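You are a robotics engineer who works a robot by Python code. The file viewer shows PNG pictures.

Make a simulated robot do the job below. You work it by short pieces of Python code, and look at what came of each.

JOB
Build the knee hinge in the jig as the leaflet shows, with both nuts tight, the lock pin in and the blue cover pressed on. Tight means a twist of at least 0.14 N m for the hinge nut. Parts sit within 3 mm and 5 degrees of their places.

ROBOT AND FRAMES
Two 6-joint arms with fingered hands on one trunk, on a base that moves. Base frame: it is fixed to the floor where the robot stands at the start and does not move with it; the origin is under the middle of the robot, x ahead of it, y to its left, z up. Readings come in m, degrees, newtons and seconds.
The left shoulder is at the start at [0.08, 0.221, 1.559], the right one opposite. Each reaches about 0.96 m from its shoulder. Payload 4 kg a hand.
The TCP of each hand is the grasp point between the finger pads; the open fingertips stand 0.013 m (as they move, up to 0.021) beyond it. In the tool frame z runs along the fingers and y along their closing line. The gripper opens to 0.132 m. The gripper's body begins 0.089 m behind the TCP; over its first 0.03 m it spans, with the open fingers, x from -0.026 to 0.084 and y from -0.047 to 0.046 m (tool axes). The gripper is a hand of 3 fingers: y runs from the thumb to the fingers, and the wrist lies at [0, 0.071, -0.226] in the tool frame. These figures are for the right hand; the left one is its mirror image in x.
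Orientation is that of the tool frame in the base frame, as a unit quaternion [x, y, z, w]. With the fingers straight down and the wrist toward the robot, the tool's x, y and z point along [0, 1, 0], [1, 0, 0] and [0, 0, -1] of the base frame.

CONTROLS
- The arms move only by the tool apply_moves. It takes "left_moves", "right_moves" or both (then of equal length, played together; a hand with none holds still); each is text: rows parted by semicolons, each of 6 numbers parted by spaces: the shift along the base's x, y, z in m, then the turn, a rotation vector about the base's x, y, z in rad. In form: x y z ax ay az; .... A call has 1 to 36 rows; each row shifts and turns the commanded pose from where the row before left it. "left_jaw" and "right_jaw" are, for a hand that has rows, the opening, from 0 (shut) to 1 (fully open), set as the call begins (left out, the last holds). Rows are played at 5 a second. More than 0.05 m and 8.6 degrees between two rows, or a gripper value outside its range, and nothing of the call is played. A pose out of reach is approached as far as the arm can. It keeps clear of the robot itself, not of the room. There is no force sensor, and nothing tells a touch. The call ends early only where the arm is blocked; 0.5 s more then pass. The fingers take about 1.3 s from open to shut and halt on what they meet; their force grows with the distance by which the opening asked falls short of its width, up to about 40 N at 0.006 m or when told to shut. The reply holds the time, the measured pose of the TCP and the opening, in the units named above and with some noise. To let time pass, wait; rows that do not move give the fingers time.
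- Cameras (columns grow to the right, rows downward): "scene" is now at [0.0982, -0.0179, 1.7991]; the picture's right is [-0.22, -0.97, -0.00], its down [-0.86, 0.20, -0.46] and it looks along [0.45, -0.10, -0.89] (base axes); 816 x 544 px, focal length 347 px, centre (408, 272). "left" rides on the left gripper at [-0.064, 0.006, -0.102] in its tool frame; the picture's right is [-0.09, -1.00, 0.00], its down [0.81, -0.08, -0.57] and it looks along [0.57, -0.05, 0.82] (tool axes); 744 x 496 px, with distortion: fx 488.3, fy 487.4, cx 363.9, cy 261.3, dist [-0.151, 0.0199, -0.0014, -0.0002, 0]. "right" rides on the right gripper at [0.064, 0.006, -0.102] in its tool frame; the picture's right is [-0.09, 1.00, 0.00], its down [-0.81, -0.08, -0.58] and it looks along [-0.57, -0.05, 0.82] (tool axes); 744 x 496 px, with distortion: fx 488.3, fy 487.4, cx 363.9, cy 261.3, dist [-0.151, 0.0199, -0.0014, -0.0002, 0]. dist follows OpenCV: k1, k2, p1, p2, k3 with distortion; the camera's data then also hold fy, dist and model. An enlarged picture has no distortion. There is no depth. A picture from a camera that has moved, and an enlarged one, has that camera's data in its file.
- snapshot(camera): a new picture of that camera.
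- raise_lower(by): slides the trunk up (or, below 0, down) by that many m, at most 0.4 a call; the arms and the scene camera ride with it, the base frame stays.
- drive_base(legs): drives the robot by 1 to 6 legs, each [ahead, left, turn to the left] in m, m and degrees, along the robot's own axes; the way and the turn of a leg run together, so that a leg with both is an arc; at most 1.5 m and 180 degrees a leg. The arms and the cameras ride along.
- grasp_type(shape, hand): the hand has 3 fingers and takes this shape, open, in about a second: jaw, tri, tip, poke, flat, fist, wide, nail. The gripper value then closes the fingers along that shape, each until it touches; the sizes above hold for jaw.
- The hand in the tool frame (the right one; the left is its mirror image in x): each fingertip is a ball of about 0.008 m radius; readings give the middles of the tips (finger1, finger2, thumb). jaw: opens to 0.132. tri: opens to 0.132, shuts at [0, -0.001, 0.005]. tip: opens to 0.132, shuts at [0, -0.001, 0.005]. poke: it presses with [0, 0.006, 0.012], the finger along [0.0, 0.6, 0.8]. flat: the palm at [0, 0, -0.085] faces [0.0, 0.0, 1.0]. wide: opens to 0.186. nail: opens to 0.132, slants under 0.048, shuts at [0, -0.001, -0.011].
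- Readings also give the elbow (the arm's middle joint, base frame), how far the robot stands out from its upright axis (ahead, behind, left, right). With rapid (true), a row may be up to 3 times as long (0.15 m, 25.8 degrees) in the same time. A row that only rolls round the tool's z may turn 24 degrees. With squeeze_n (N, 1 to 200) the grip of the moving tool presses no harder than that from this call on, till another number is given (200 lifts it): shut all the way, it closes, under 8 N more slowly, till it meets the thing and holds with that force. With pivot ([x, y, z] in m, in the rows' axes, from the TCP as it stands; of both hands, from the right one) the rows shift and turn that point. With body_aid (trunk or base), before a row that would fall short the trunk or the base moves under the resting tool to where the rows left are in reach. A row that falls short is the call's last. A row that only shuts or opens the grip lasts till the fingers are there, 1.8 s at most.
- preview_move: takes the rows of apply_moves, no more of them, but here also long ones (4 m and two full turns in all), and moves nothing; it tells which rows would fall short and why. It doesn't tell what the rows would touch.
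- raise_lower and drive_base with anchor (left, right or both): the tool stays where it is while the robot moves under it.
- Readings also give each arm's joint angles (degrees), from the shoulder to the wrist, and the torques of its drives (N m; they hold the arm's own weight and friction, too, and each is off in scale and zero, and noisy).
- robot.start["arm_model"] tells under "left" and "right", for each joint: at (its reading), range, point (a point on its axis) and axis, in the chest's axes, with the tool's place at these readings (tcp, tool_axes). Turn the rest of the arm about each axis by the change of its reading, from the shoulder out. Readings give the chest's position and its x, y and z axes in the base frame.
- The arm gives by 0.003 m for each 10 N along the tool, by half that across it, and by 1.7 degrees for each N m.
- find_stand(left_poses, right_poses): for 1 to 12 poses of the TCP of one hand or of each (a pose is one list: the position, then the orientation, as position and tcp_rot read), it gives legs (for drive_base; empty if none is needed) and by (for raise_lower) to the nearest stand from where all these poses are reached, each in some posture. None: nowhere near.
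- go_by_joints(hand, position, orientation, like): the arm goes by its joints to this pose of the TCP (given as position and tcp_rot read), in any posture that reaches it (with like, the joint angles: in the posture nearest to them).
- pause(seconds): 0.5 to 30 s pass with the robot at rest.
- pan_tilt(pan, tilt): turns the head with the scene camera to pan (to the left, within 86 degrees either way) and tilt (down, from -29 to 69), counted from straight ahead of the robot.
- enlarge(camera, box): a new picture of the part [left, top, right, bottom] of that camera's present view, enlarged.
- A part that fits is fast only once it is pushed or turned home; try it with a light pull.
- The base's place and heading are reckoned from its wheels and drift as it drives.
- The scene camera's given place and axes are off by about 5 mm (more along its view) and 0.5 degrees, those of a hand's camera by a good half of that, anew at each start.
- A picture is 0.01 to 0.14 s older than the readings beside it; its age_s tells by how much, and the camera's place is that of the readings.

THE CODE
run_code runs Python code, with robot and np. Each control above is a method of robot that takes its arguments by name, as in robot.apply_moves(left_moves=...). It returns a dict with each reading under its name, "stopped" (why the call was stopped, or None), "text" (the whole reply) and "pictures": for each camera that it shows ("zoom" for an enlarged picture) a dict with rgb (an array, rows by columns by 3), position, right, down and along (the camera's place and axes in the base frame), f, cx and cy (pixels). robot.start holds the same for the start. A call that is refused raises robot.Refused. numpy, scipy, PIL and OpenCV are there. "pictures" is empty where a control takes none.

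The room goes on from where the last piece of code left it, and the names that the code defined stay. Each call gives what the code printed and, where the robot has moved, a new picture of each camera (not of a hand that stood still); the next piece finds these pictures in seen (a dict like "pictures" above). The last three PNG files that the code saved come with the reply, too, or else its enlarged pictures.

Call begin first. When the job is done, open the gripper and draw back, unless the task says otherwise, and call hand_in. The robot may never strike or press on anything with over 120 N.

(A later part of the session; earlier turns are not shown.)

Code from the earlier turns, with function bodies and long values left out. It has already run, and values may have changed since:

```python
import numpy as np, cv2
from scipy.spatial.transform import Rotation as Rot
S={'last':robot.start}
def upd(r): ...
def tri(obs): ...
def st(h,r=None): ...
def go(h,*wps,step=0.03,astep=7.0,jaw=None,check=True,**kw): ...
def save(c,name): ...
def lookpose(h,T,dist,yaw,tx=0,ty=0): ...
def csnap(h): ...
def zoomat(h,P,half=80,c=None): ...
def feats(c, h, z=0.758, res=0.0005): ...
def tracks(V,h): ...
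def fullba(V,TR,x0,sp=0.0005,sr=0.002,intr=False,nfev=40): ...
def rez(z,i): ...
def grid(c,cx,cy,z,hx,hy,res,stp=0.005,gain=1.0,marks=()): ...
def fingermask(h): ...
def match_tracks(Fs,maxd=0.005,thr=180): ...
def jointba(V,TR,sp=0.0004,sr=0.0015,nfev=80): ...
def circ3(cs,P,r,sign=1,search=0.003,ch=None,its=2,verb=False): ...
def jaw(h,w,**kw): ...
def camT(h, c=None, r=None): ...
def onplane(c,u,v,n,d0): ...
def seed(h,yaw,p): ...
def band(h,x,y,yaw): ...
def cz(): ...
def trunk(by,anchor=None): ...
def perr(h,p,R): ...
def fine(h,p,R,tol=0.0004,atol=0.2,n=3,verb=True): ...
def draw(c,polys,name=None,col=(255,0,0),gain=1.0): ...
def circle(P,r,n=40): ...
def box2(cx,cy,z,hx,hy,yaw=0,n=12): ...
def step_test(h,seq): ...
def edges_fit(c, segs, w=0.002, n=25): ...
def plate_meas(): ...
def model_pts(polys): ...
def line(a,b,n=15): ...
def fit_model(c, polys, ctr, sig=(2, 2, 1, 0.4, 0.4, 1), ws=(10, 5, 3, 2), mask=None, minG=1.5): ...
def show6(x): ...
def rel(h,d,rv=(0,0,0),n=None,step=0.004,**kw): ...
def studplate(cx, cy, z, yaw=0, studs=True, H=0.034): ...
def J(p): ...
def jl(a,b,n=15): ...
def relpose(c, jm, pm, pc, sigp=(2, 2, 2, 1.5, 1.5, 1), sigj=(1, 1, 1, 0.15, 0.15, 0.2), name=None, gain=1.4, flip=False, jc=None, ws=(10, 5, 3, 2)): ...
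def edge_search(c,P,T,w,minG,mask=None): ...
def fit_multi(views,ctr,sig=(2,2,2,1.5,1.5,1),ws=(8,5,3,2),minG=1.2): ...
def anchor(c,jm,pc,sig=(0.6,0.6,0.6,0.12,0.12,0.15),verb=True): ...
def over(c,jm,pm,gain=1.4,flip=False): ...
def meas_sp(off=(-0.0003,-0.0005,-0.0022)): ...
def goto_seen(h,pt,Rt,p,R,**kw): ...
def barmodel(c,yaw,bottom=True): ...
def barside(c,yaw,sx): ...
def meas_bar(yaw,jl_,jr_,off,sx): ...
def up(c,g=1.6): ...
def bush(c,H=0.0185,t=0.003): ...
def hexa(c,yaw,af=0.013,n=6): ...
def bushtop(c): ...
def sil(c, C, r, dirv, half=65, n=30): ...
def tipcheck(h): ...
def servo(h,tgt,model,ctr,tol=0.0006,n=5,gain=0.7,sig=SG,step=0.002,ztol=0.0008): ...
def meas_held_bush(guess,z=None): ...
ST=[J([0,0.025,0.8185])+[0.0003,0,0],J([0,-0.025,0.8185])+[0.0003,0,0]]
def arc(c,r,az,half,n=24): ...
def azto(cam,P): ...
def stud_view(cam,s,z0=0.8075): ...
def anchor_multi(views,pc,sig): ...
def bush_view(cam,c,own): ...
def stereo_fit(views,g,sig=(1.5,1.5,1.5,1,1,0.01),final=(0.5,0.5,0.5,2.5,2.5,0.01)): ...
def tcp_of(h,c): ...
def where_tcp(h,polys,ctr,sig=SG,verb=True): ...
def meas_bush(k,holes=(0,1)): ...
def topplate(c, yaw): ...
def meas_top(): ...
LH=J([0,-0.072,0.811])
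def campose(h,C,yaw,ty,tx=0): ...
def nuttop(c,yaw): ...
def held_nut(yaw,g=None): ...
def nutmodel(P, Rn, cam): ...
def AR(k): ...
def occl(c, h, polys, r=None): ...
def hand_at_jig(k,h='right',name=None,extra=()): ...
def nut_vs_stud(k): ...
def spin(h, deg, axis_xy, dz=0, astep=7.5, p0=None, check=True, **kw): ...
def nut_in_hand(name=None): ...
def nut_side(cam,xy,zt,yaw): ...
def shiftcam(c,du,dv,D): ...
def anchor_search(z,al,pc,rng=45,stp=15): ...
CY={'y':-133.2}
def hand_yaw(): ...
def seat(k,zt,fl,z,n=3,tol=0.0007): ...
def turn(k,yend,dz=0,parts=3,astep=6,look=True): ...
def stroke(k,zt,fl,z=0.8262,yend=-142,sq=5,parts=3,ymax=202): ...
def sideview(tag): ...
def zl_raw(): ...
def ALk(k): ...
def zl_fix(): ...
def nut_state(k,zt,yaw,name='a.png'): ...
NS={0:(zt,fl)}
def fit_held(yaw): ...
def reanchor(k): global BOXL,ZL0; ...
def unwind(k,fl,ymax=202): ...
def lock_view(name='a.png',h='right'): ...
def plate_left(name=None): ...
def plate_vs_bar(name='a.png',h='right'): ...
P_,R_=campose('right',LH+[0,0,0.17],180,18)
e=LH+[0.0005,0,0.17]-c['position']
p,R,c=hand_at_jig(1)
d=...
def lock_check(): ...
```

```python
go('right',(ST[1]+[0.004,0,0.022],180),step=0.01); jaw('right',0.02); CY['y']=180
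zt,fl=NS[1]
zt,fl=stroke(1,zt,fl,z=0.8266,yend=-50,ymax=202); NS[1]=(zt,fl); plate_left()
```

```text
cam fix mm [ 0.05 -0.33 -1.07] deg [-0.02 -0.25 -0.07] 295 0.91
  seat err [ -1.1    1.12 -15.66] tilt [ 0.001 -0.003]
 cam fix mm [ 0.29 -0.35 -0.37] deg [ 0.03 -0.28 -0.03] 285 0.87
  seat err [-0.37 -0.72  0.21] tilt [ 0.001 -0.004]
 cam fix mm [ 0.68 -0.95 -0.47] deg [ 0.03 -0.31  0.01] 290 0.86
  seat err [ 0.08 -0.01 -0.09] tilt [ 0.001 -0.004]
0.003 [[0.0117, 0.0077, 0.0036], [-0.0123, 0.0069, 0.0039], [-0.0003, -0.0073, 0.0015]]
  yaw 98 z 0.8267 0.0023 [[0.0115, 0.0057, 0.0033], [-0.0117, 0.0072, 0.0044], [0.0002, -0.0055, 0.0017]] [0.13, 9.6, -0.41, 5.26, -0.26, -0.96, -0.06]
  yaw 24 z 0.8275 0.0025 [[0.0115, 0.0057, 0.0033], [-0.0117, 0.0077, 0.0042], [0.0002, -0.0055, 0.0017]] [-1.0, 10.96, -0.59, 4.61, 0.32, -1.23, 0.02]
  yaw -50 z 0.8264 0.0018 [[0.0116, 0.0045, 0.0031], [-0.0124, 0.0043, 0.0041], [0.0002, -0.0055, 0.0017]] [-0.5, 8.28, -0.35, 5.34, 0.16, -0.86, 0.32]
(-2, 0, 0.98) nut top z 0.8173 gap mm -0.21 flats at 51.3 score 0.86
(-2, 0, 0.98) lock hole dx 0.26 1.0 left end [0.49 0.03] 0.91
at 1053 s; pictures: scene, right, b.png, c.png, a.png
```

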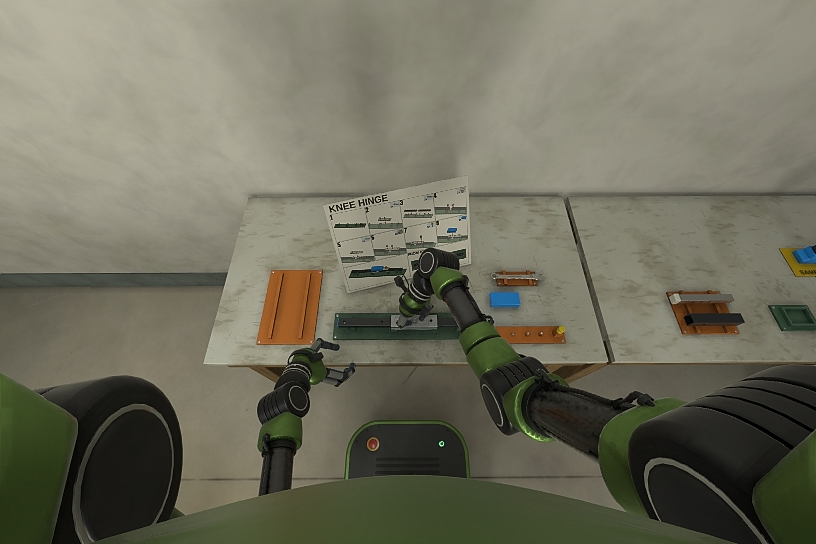

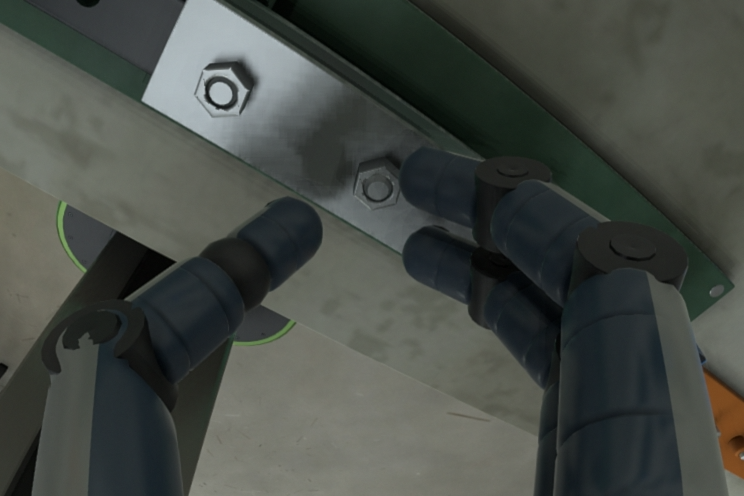

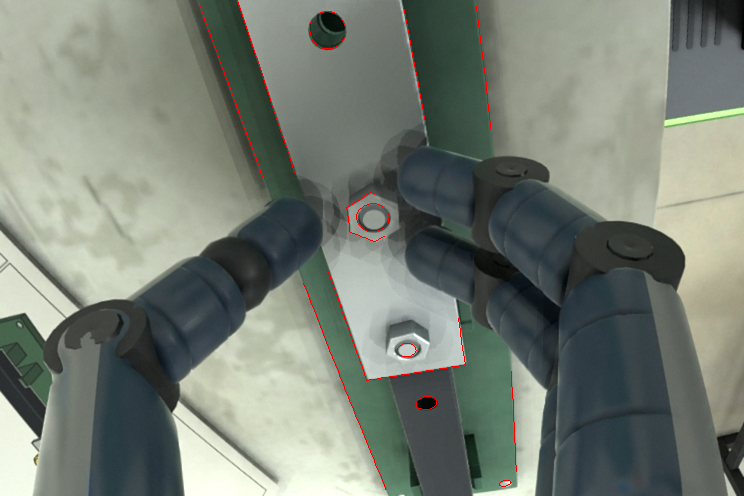

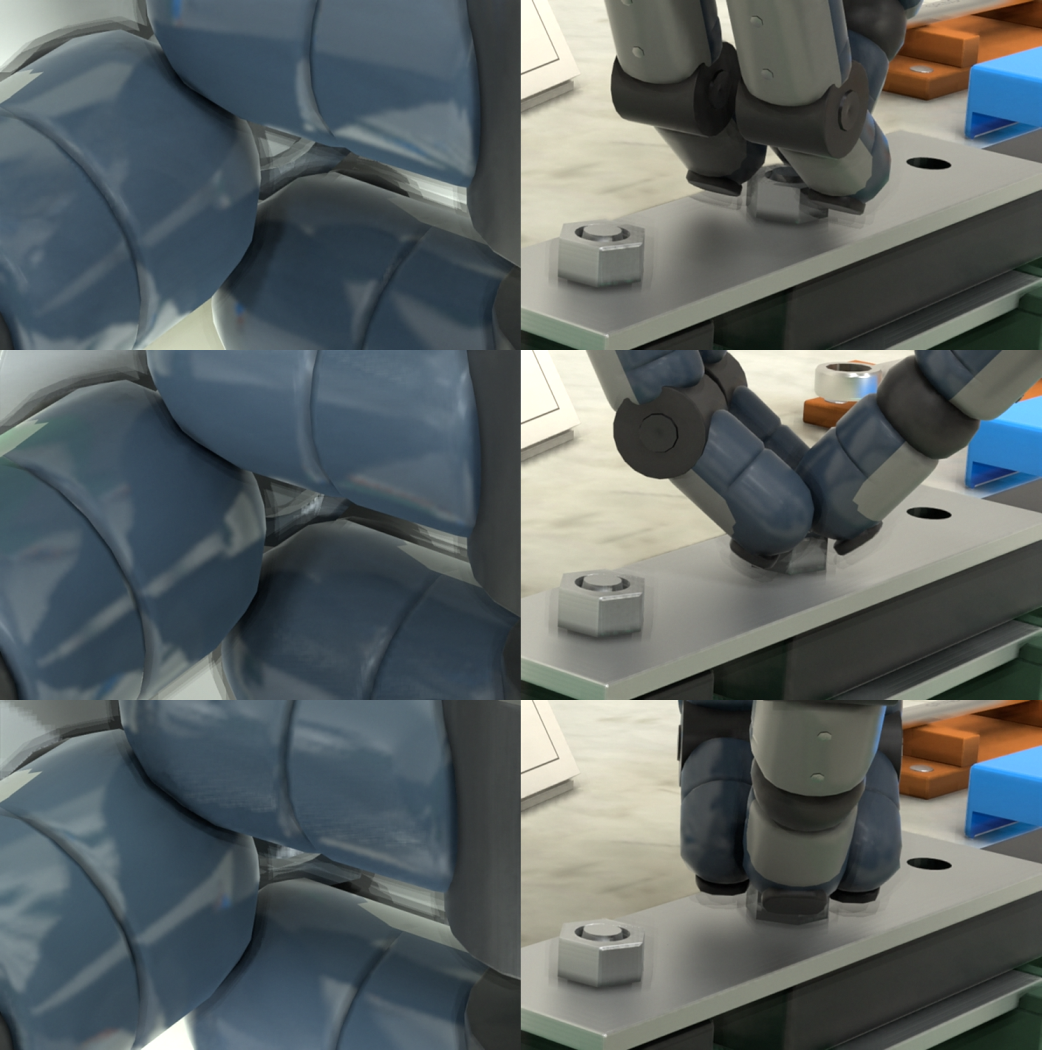

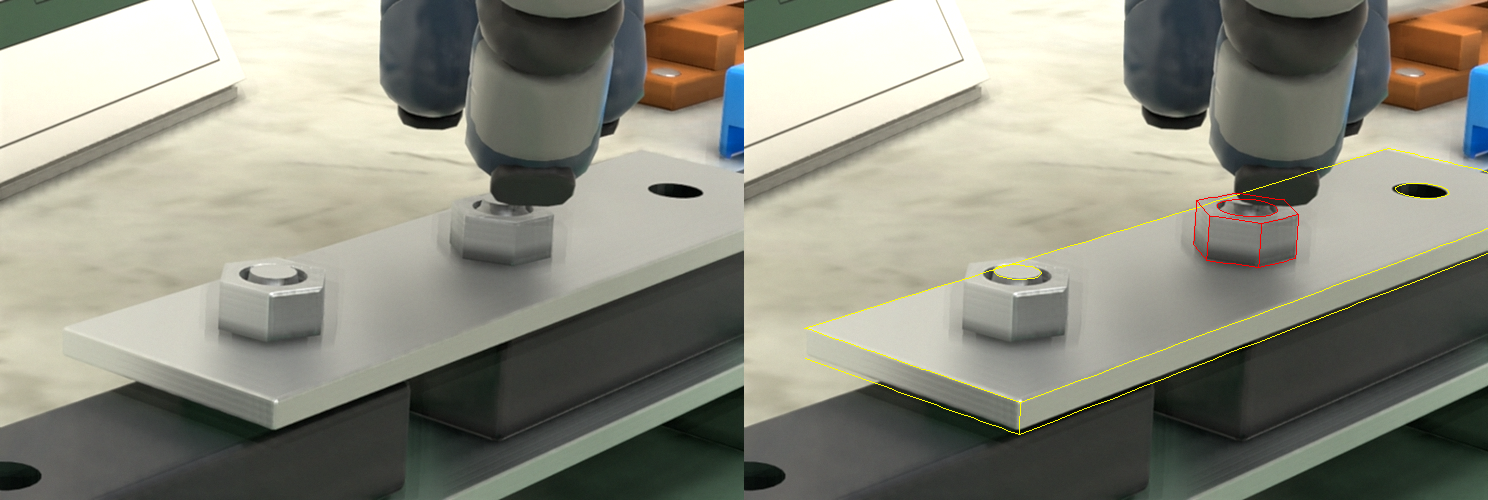

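```python
rel('right',ST[0]-ST[1],step=0.01)
zt,fl=NS[0]
if S['ok']: zt,fl=stroke(0,zt,fl,z=0.8266,yend=-125,ymax=202); NS[0]=(zt,fl); plate_left()
if S['ok']: NS[1]=nut_state(1,*NS[1],name='b.png')
```

```text
cam fix mm [-0.29  0.27 -0.04] deg [ 0.08 -0.18 -0.13] 200 0.95
  seat err [  0.07  -0.39 -14.11] tilt [-0.001 -0.002]
 cam fix mm [ 0.5   0.56 -0.85] deg [ 0.12 -0.19 -0.05] 198 0.95
  seat err [0.26 0.12 0.31] tilt [-0.001 -0.002]
0.0018 [[0.0115, 0.0073, 0.0041], [-0.0125, 0.0073, 0.0046], [-0.0001, -0.0089, 0.003]]
  yaw 64 z 0.8273 0.0002 [[0.0122, 0.0061, 0.0031], [-0.0125, 0.0073, 0.0046], [-0.0001, -0.0058, 0.0018]] [0.33, 13.65, -0.41, 4.99, -0.21, -0.78, 0.16]
  yaw -31 z 0.8273 0.0004 [[0.0122, 0.0061, 0.0031], [-0.0125, 0.0073, 0.0046], [-0.0003, -0.0058, 0.002]] [-0.65, 11.11, -0.34, 5.31, 0.26, -0.89, 0.25]
  yaw -125 z 0.8273 0.0001 [[0.012, 0.004, 0.0023], [-0.0118, 0.0066, 0.0039], [-0.0003, -0.0058, 0.002]] [-2.69, 7.05, -0.51, 6.59, 0.78, -0.46, 0.41]
(4, 1, 0.97) nut top z 0.8174 gap mm -0.07 flats at 39.9 score 0.96
(4, 1, 0.97) lock hole dx 0.11 1.0 left end [0.65 0.24] 0.91
(5, 1, 0.97) nut top z 0.8175 gap mm -0.02 flats at 51.4 score 0.79
at 1083 s; pictures: scene, right, c.png, a.png, b.png
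```

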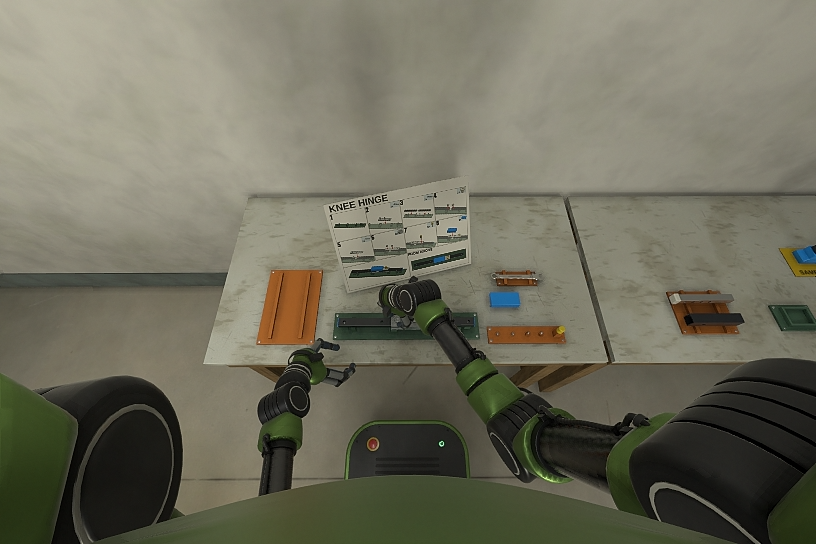

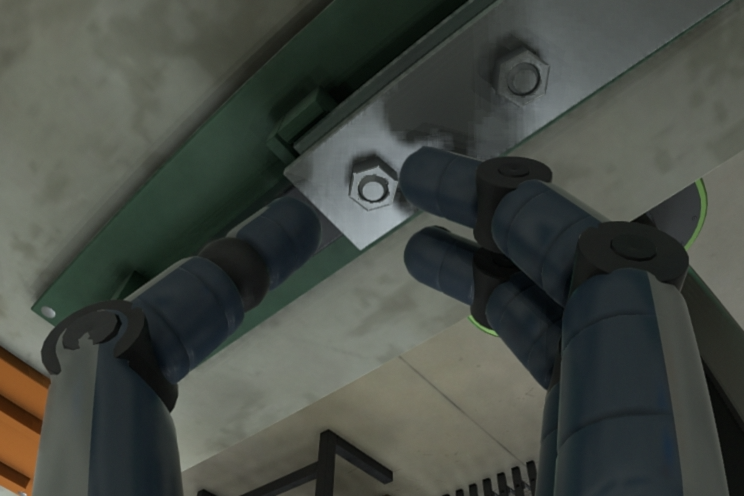

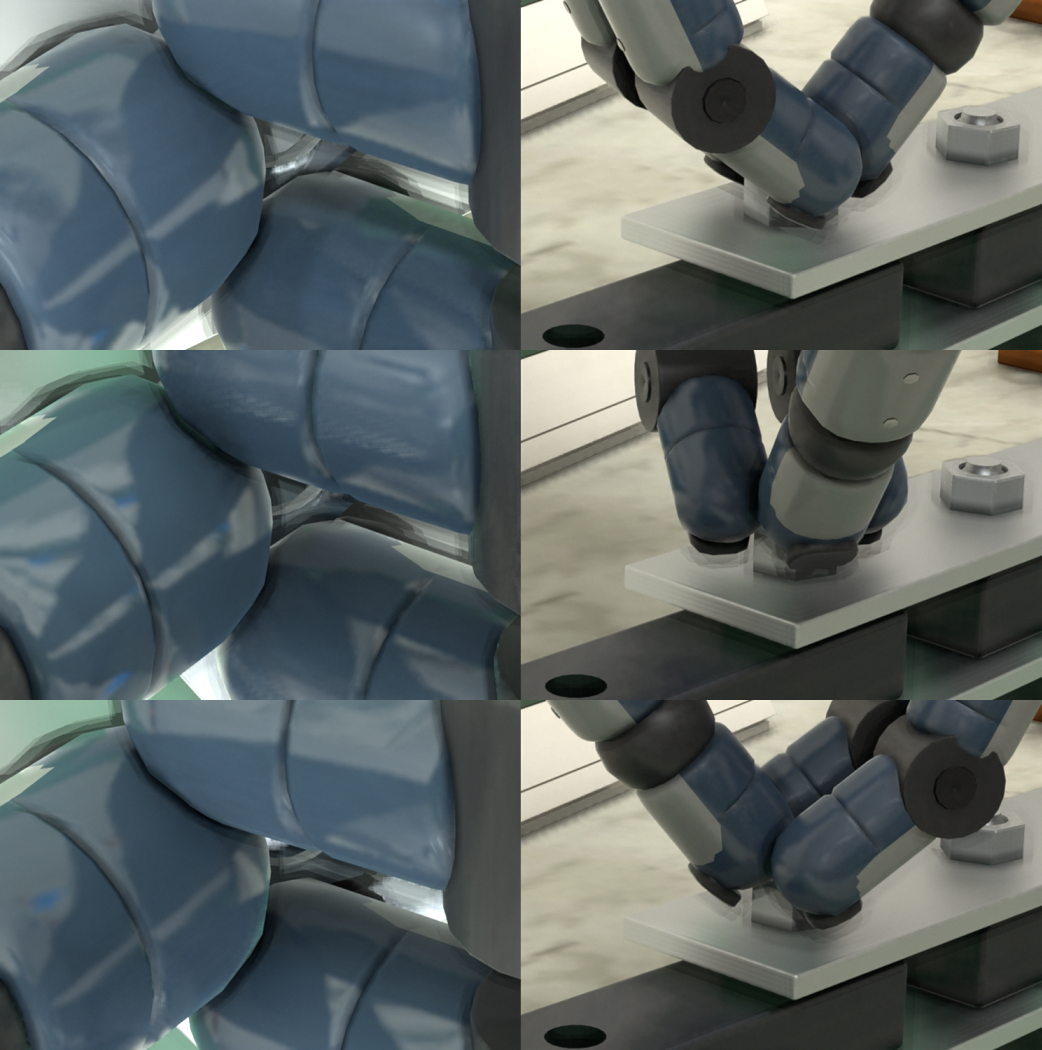

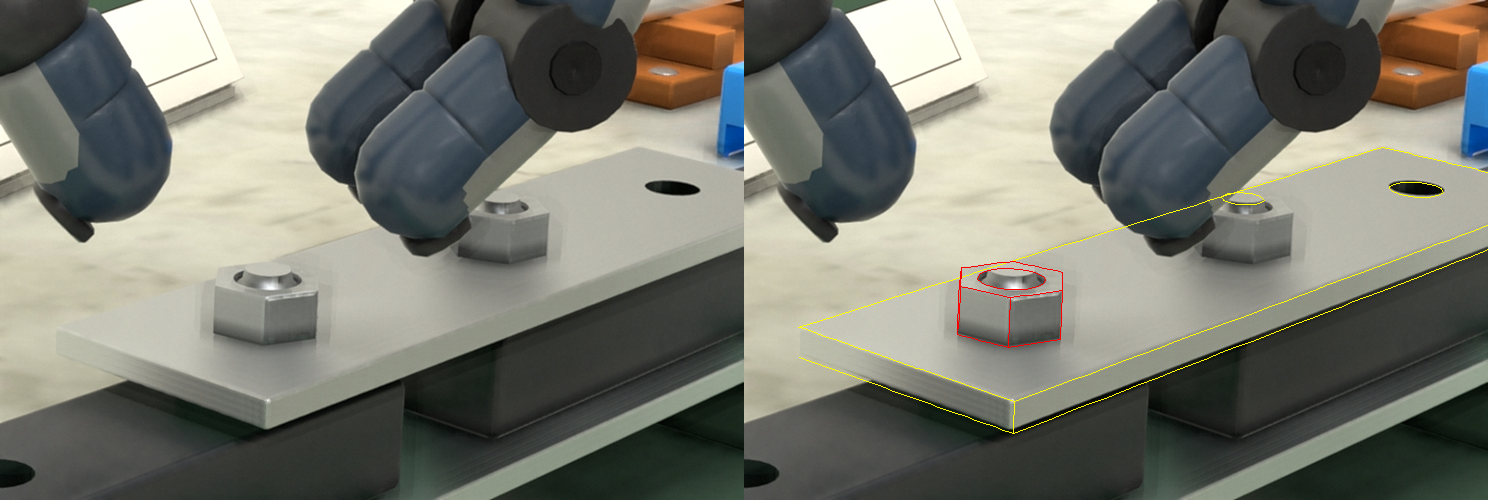

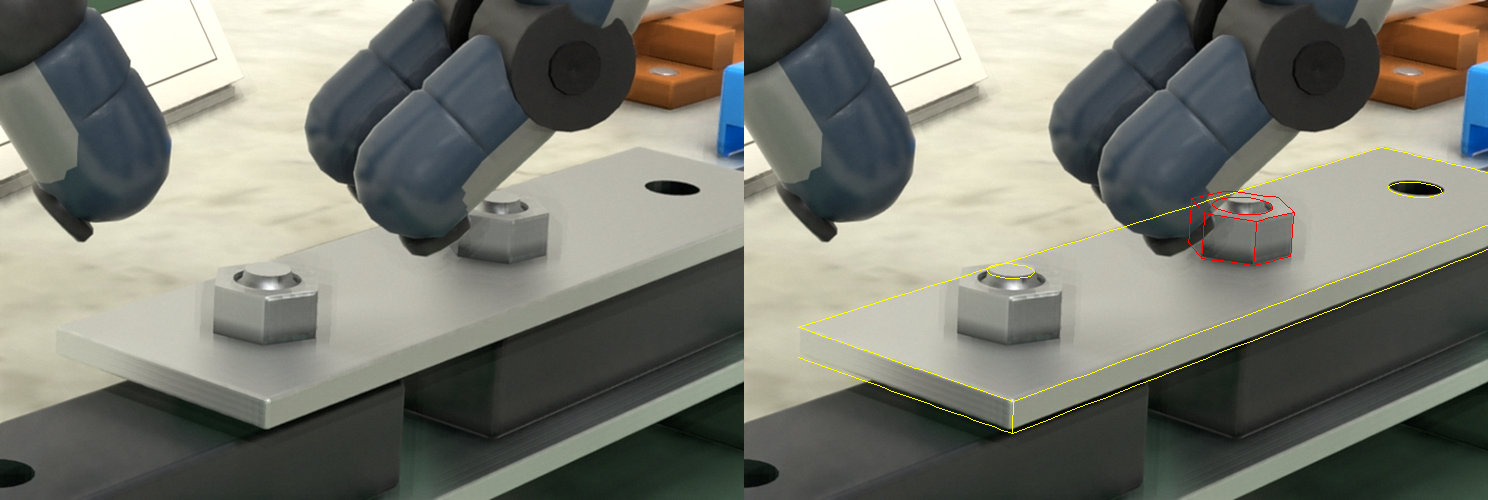

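```python
rel('right',[0,0,0.04],step=0.01); jaw('right',0.045)
go('right',([0.52,-0.15,0.89],-140),([0.60,-0.30,0.88],-160),([0.617,-0.36,0.85],-180),step=0.025); st('right'); CY['y']=-180
VS=[]
if S['ok']:
    upd(robot.pause(seconds=0.5)); c=csnap('right'); VS.append(c)
    save(grid(c,0.617,-0.36,0.785,0.035,0.11,0.00015,stp=0.01,gain=1.4),'a.png')
```

```text
right p [ 0.6178 -0.3631  0.8495] yaw 179.8 z [-0.004 -0.002 -1.   ] w 0.0447 q [16.5, 20.0, 0.0, 56.1, 16.9, -38.6, 153.8] t 1089.0
at 1090 s; pictures: scene, right, a.png
```

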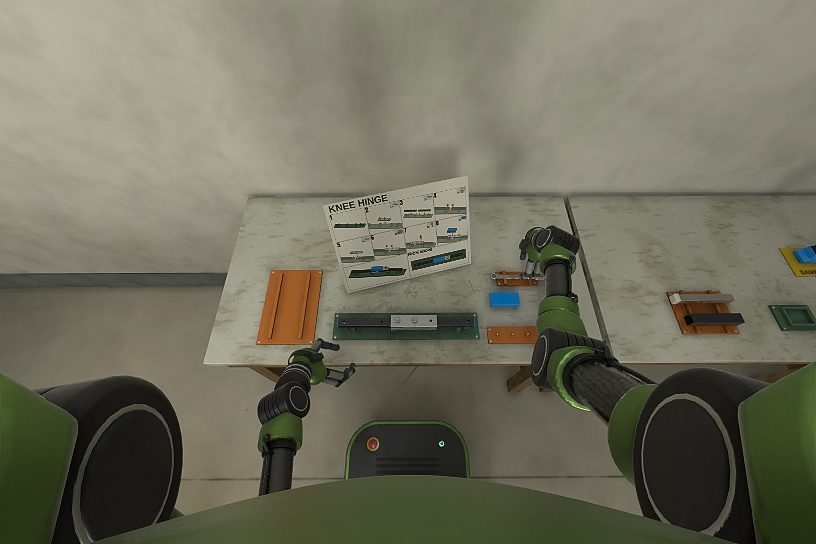

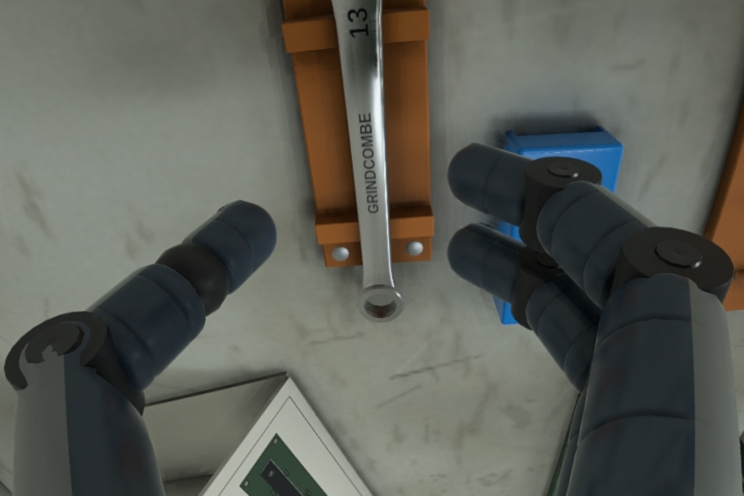

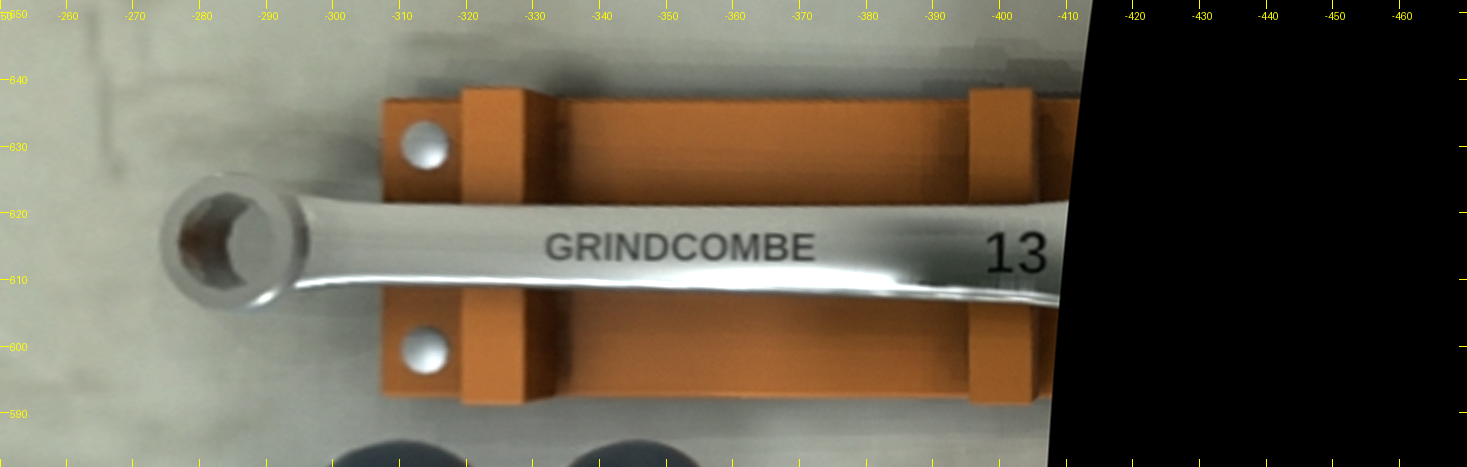

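```python
RG=np.array([0.6155,-0.284,0.785]); ZR=[]; ims=[]
zr=zoomat('right',RG,62); ZR.append(zr); ims.append(draw(zr,[],gain=1.4))
for P_,R_ in [campose('right',RG+[0,-0.002,0.17],-180,18), lookpose('right',RG,0.17,-140,0,-10)]:
    go('right',(P_,R_)); st('right')
    if S['ok']:
        upd(robot.pause(seconds=0.5)); c=csnap('right'); VS.append(c); zr=zoomat('right',RG,62,c); ZR.append(zr); ims.append(draw(zr,[],gain=1.4))
zl=zoomat('left',[0.6155,-0.33,0.78],62); ims.append(up(zl,1.3))
while len(ims)<4: ims.append(ims[-1]*0)
save(np.vstack([np.hstack(ims[:2]),np.hstack(ims[2:4])]),'a.png')
```

```text
NOT MOVED (from row 0): right hand would fall short: row 3, 4 (row 3: joint 6 at its end (1 is at the shoulder); short by 0.027 m and 5.0 degrees; another posture of the arm reaches the last pose; with body_aid the robot looks for a place from which the rows are in reach)
right fingertips at the last pose, as now bent (base frame): [[0.627, -0.457, 0.837], [0.635, -0.436, 0.83], [0.688, -0.469, 0.835]]
right p [ 0.6178 -0.3628  0.8494] yaw 179.9 z [-0.005 -0.004 -1.   ] w 0.0447 q [16.4, 20.0, 0.0, 56.1, 16.7, -38.5, 153.8] t 1089.5
NOT MOVED (from row 0): right hand would fall short: row 5, 6 (row 5: the arm is stretched; short by 0.006 m and 4.0 degrees; the last pose is in reach with the trunk moved by -0.15 m; with body_aid the robot looks for a place from which the rows are in reach)
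right fingertips at the last pose, as now bent (base frame): [[0.627, -0.538, 0.81], [0.619, -0.515, 0.814], [0.681, -0.507, 0.813]]
right p [ 0.6178 -0.3628  0.8494] yaw 179.9 z [-0.005 -0.004 -1.   ] w 0.0447 q [16.4, 20.0, 0.0, 56.1, 16.7, -38.5, 153.8] t 1089.5
at 1090 s; pictures: scene, a.png
```

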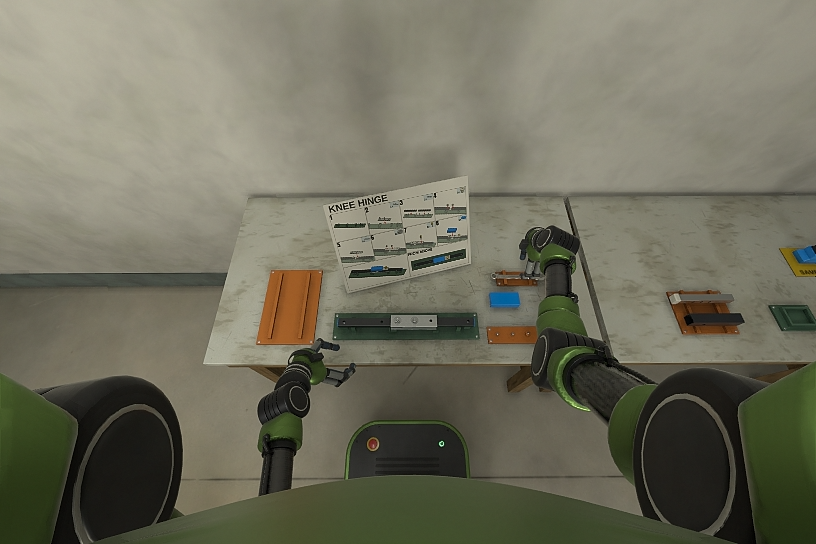

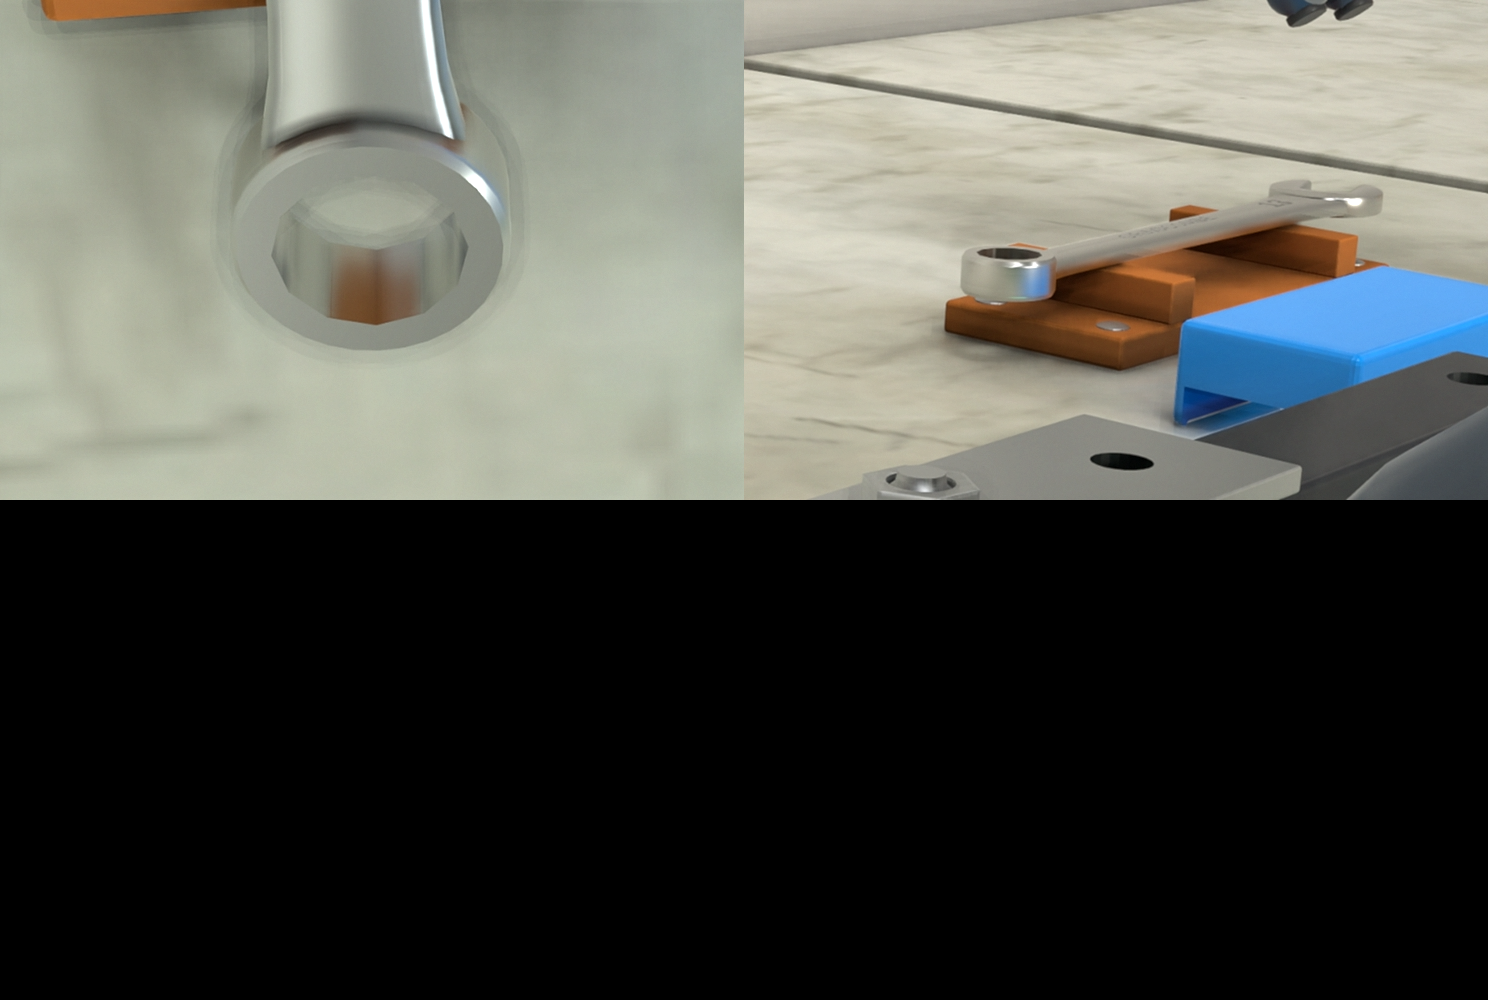

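```python
print('band yaw0',band('right',0.615,-0.36,0),'yaw180',band('right',0.615,-0.36,180))
ims=[]; OE=np.array([0.6145,-0.435,0.783]); ZO=[]
for tgt,T in [([0.617,-0.27,0.83],RG),([0.60,-0.40,0.85],OE),([0.615,-0.46,0.83],OE)]:
    go('right',(tgt,-180),step=0.02); st('right')
    if S['ok']:
        upd(robot.pause(seconds=0.5)); c=csnap('right'); VS.append(c); zr=zoomat('right',T,62 if T is RG else 90,c); (ZR if T is RG else ZO).append(zr); ims.append(draw(zr,[],gain=1.4))
while len(ims)<4: ims.append(ims[-1]*0)
save(np.vstack([np.hstack(ims[:2]),np.hstack(ims[2:4])]),'a.png')
```

```text
band yaw0 (np.float64(0.58), np.float64(0.58)) yaw180 None
right p [ 0.6156 -0.2683  0.8294] yaw 180.0 z [ 0.004  0.002 -1.   ] w 0.0447 q [5.7, 17.3, 0.0, 56.5, 7.0, -33.8, 169.8] t 1091.1
right p [ 0.6016 -0.3992  0.8504] yaw 180.0 z [ 0.005  0.004 -1.   ] w 0.0447 q [21.6, 19.3, 0.0, 57.2, 22.0, -40.4, 146.1] t 1093.6
right p [ 0.615  -0.4612  0.8328] yaw 180.0 z [-0.005 -0.004 -1.   ] w 0.0447 q [27.0, 30.8, 0.0, 35.3, 31.6, -33.5, 131.2] t 1096.2
at 1097 s; pictures: scene, right, a.png
```

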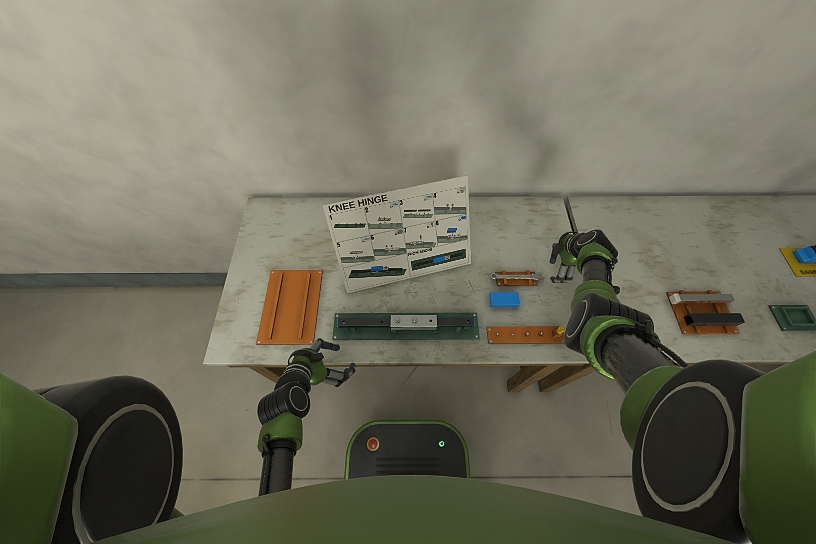

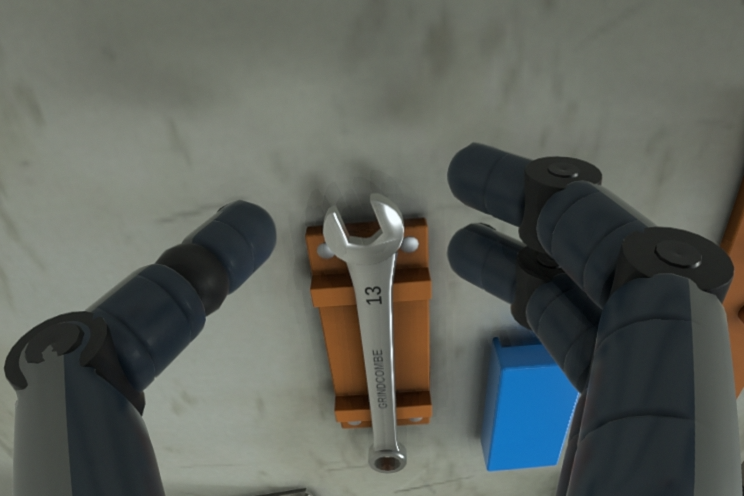

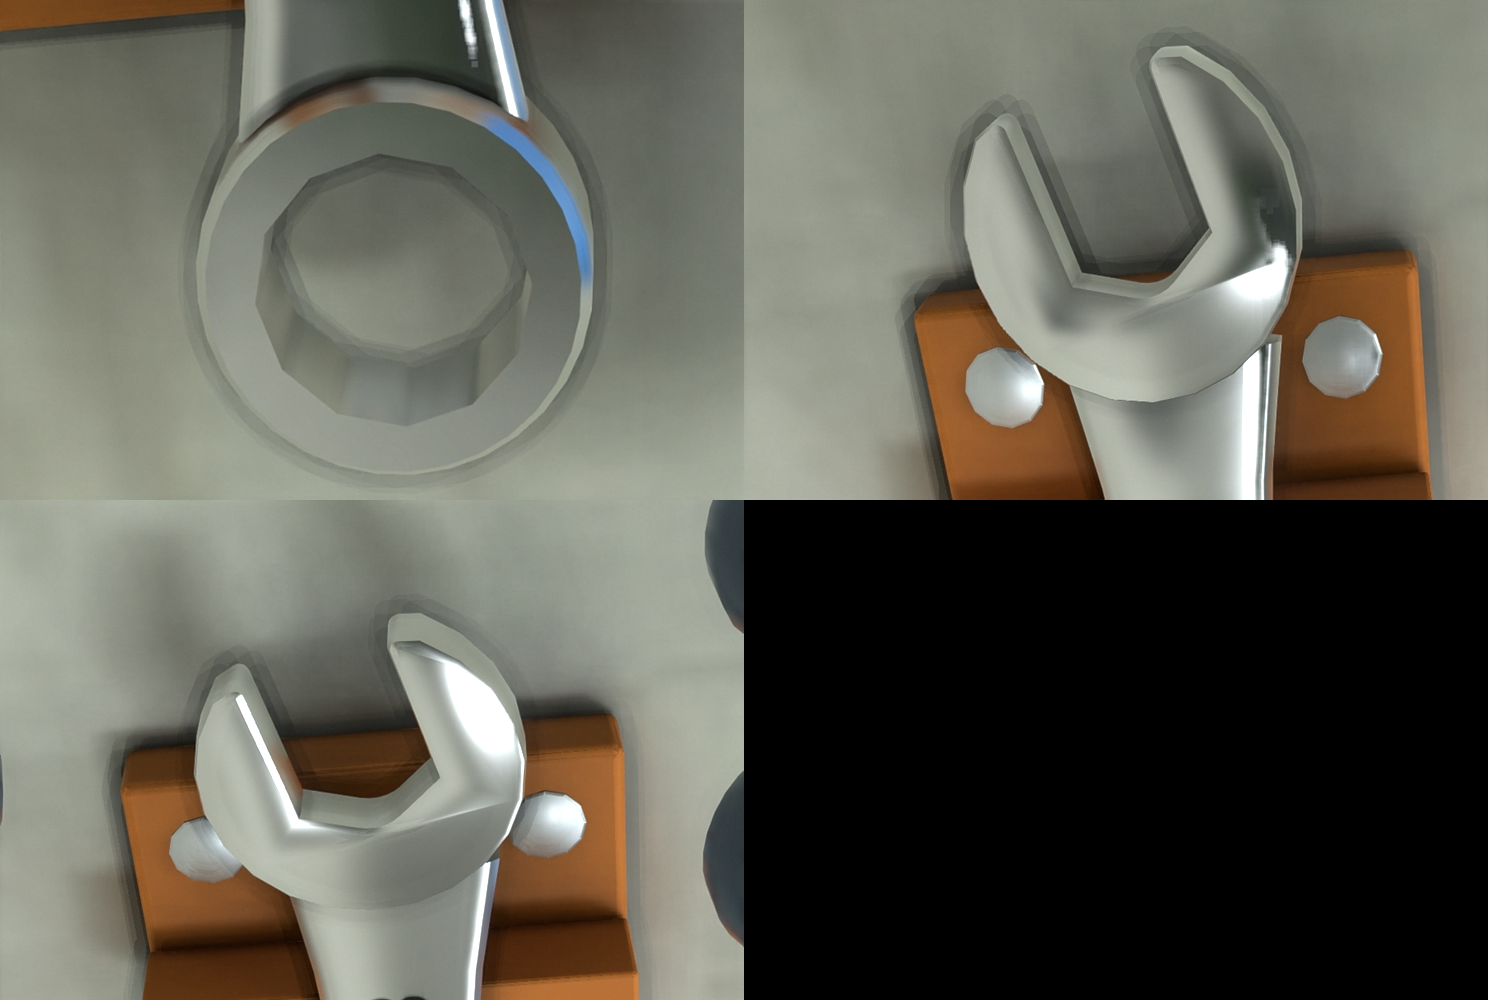

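```python
a,b=ZR[0],ZR[1]
Q=[tri([(a,*u),(b,*v)]) for u,v in [((377,324),(405,425)),((271,254),(255,305)),((468,238),(531,281))]]
for q in Q: print(q)
print('across',np.linalg.norm(Q[1][0]-Q[2][0]))
print('ring bottom',tri([(a,376,248),(b,407,365)]))
a,b=ZO
Q2=[tri([(a,*u),(b,*v)]) for u,v in [((1073-744,287),(290,823-500)),((1211-744,233),(441,778-500)),((1003-744,126),(237,694-500)),((1158-744,58),(397,643-500))]]
for q in Q2: print(q)
zo=np.mean([q[0][2] for q in Q2]); zr_=np.mean([q[0][2] for q in Q])
save(np.hstack([grid(ZR[1],0.6155,-0.284,zr_,0.013,0.013,0.00004,stp=0.002,gain=1.4),grid(ZO[0],0.6145,-0.433,zo,0.018,0.018,0.0000554,stp=0.002,gain=1.3)[:650]]),'a.png')
```

```text
(array([ 0.6153, -0.2727,  0.7809]), [0.36, 0.36])
(array([ 0.623 , -0.2802,  0.7803]), [0.37, 0.37])
(array([ 0.6077, -0.2801,  0.78  ]), [0.42, 0.42])
across 0.015357547068544938
ring bottom (array([ 0.6153, -0.2729,  0.7719]), [0.25, 0.25])
(array([ 0.622 , -0.4258,  0.7789]), [1.01, 1.01])
(array([ 0.6082, -0.4293,  0.7791]), [0.4, 0.4])
(array([ 0.6255, -0.4394,  0.7782]), [0.71, 0.71])
(array([ 0.611 , -0.4435,  0.7789]), [0.5, 0.5])
at 1097 s; pictures: a.png
```

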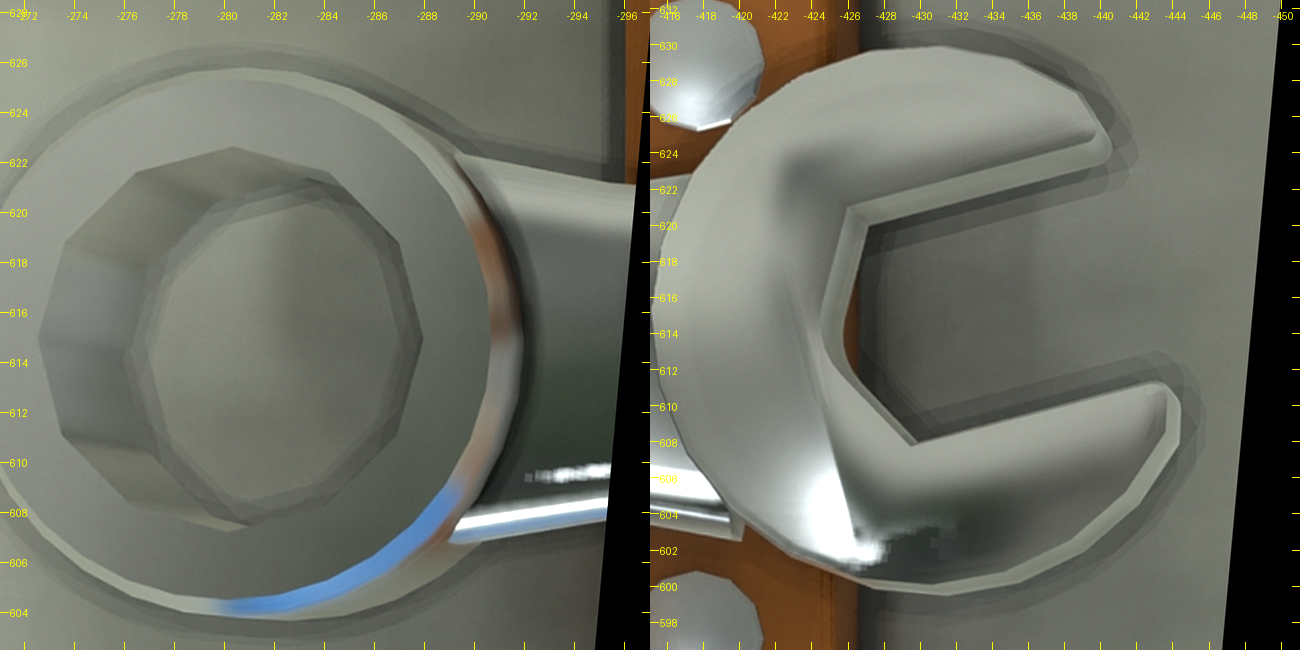

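```python
a,b=ZO
print('rivets',tri([(a,1342-744,357),(b,549,324)]),tri([(a,1004-744,388),(b,206,350)]))
def spanner(P,Rn,part='all'):
    # origin: nut centre in the open end, mid-plane; x toward the open end
    u=np.array([np.cos(np.radians(15)),np.sin(np.radians(15)),0]); v=np.array([-u[1],u[0],0]); zt=np.array([0,0,0.0027]); g=0.00675
    head=[line(zt+v*s*g-u*0.0037,zt+v*s*g+u*0.0098,22) for s in (1,-1)]+[line(zt+v*s*g-u*0.0039,zt+v*s*0.0015-u*0.007,8) for s in (1,-1)]
    t=np.radians(30*np.arange(13)); V=np.c_[-SPL+0.00768*np.cos(t),0.00768*np.sin(t),np.full(13,0.0042)]
    ring=[np.vstack([line(V[i],V[i+1],5) for i in range(12)])]
    pl={'all':head+ring,'head':head,'ring':ring}[part]
    return [p@np.asarray(Rn).T+P for p in pl]
SPL=0.1511
Rz=lambda d:Rot.from_euler('z',d,degrees=True).as_matrix()
SP_P=np.array([0.6155,-0.4313,0.7762]); SP_R=Rz(-90)
x,tf,info=fit_multi([(c,spanner(SP_P,SP_R,'head')) for c in ZO],SP_P,sig=(1,1,1,0.01,0.01,1),ws=(8,5,3,2)); print(show6(x),info)
ims=[draw(c,tf(spanner(SP_P,SP_R,'head')),gain=1.3) for c in ZO]
x,tf,info=fit_multi([(c,spanner(SP_P,SP_R,'ring')) for c in ZR],SP_P+[0,SPL,0],sig=(1,1,1,0.01,0.01,1),ws=(8,5,3,2)); print(show6(x),info)
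ims+=[draw(c,tf(spanner(SP_P,SP_R,'ring')),gain=1.3) for c in ZR]
save(np.vstack([np.hstack(ims[:2]),np.hstack(ims[2:4])]),'a.png')
save(np.vstack([grid(VS[i],0.615,-0.36,0.7762,0.03,0.11,0.00015,stp=0.01,gain=1.4) for i in (0,2,3)]),'b.png')
```

```text
rivets (array([ 0.5978, -0.4136,  0.7642]), [0.31, 0.31]) (array([ 0.6329, -0.4133,  0.7636]), [0.65, 0.65])
mm [-0.18 -0.47  0.95] deg [ 0.   -0.   -0.47] {'n': 109, 'inl': 0.52, 'sd': array([0.05, 0.12, 0.3 , 0.01, 0.01, 0.42])}
mm [-0.63 -0.39  1.12] deg [-0.    0.   -0.24] {'n': 85, 'inl': 0.66, 'sd': array([0.04, 0.08, 0.18, 0.01, 0.01, 0.75])}
at 1097 s; pictures: a.png, b.png
```

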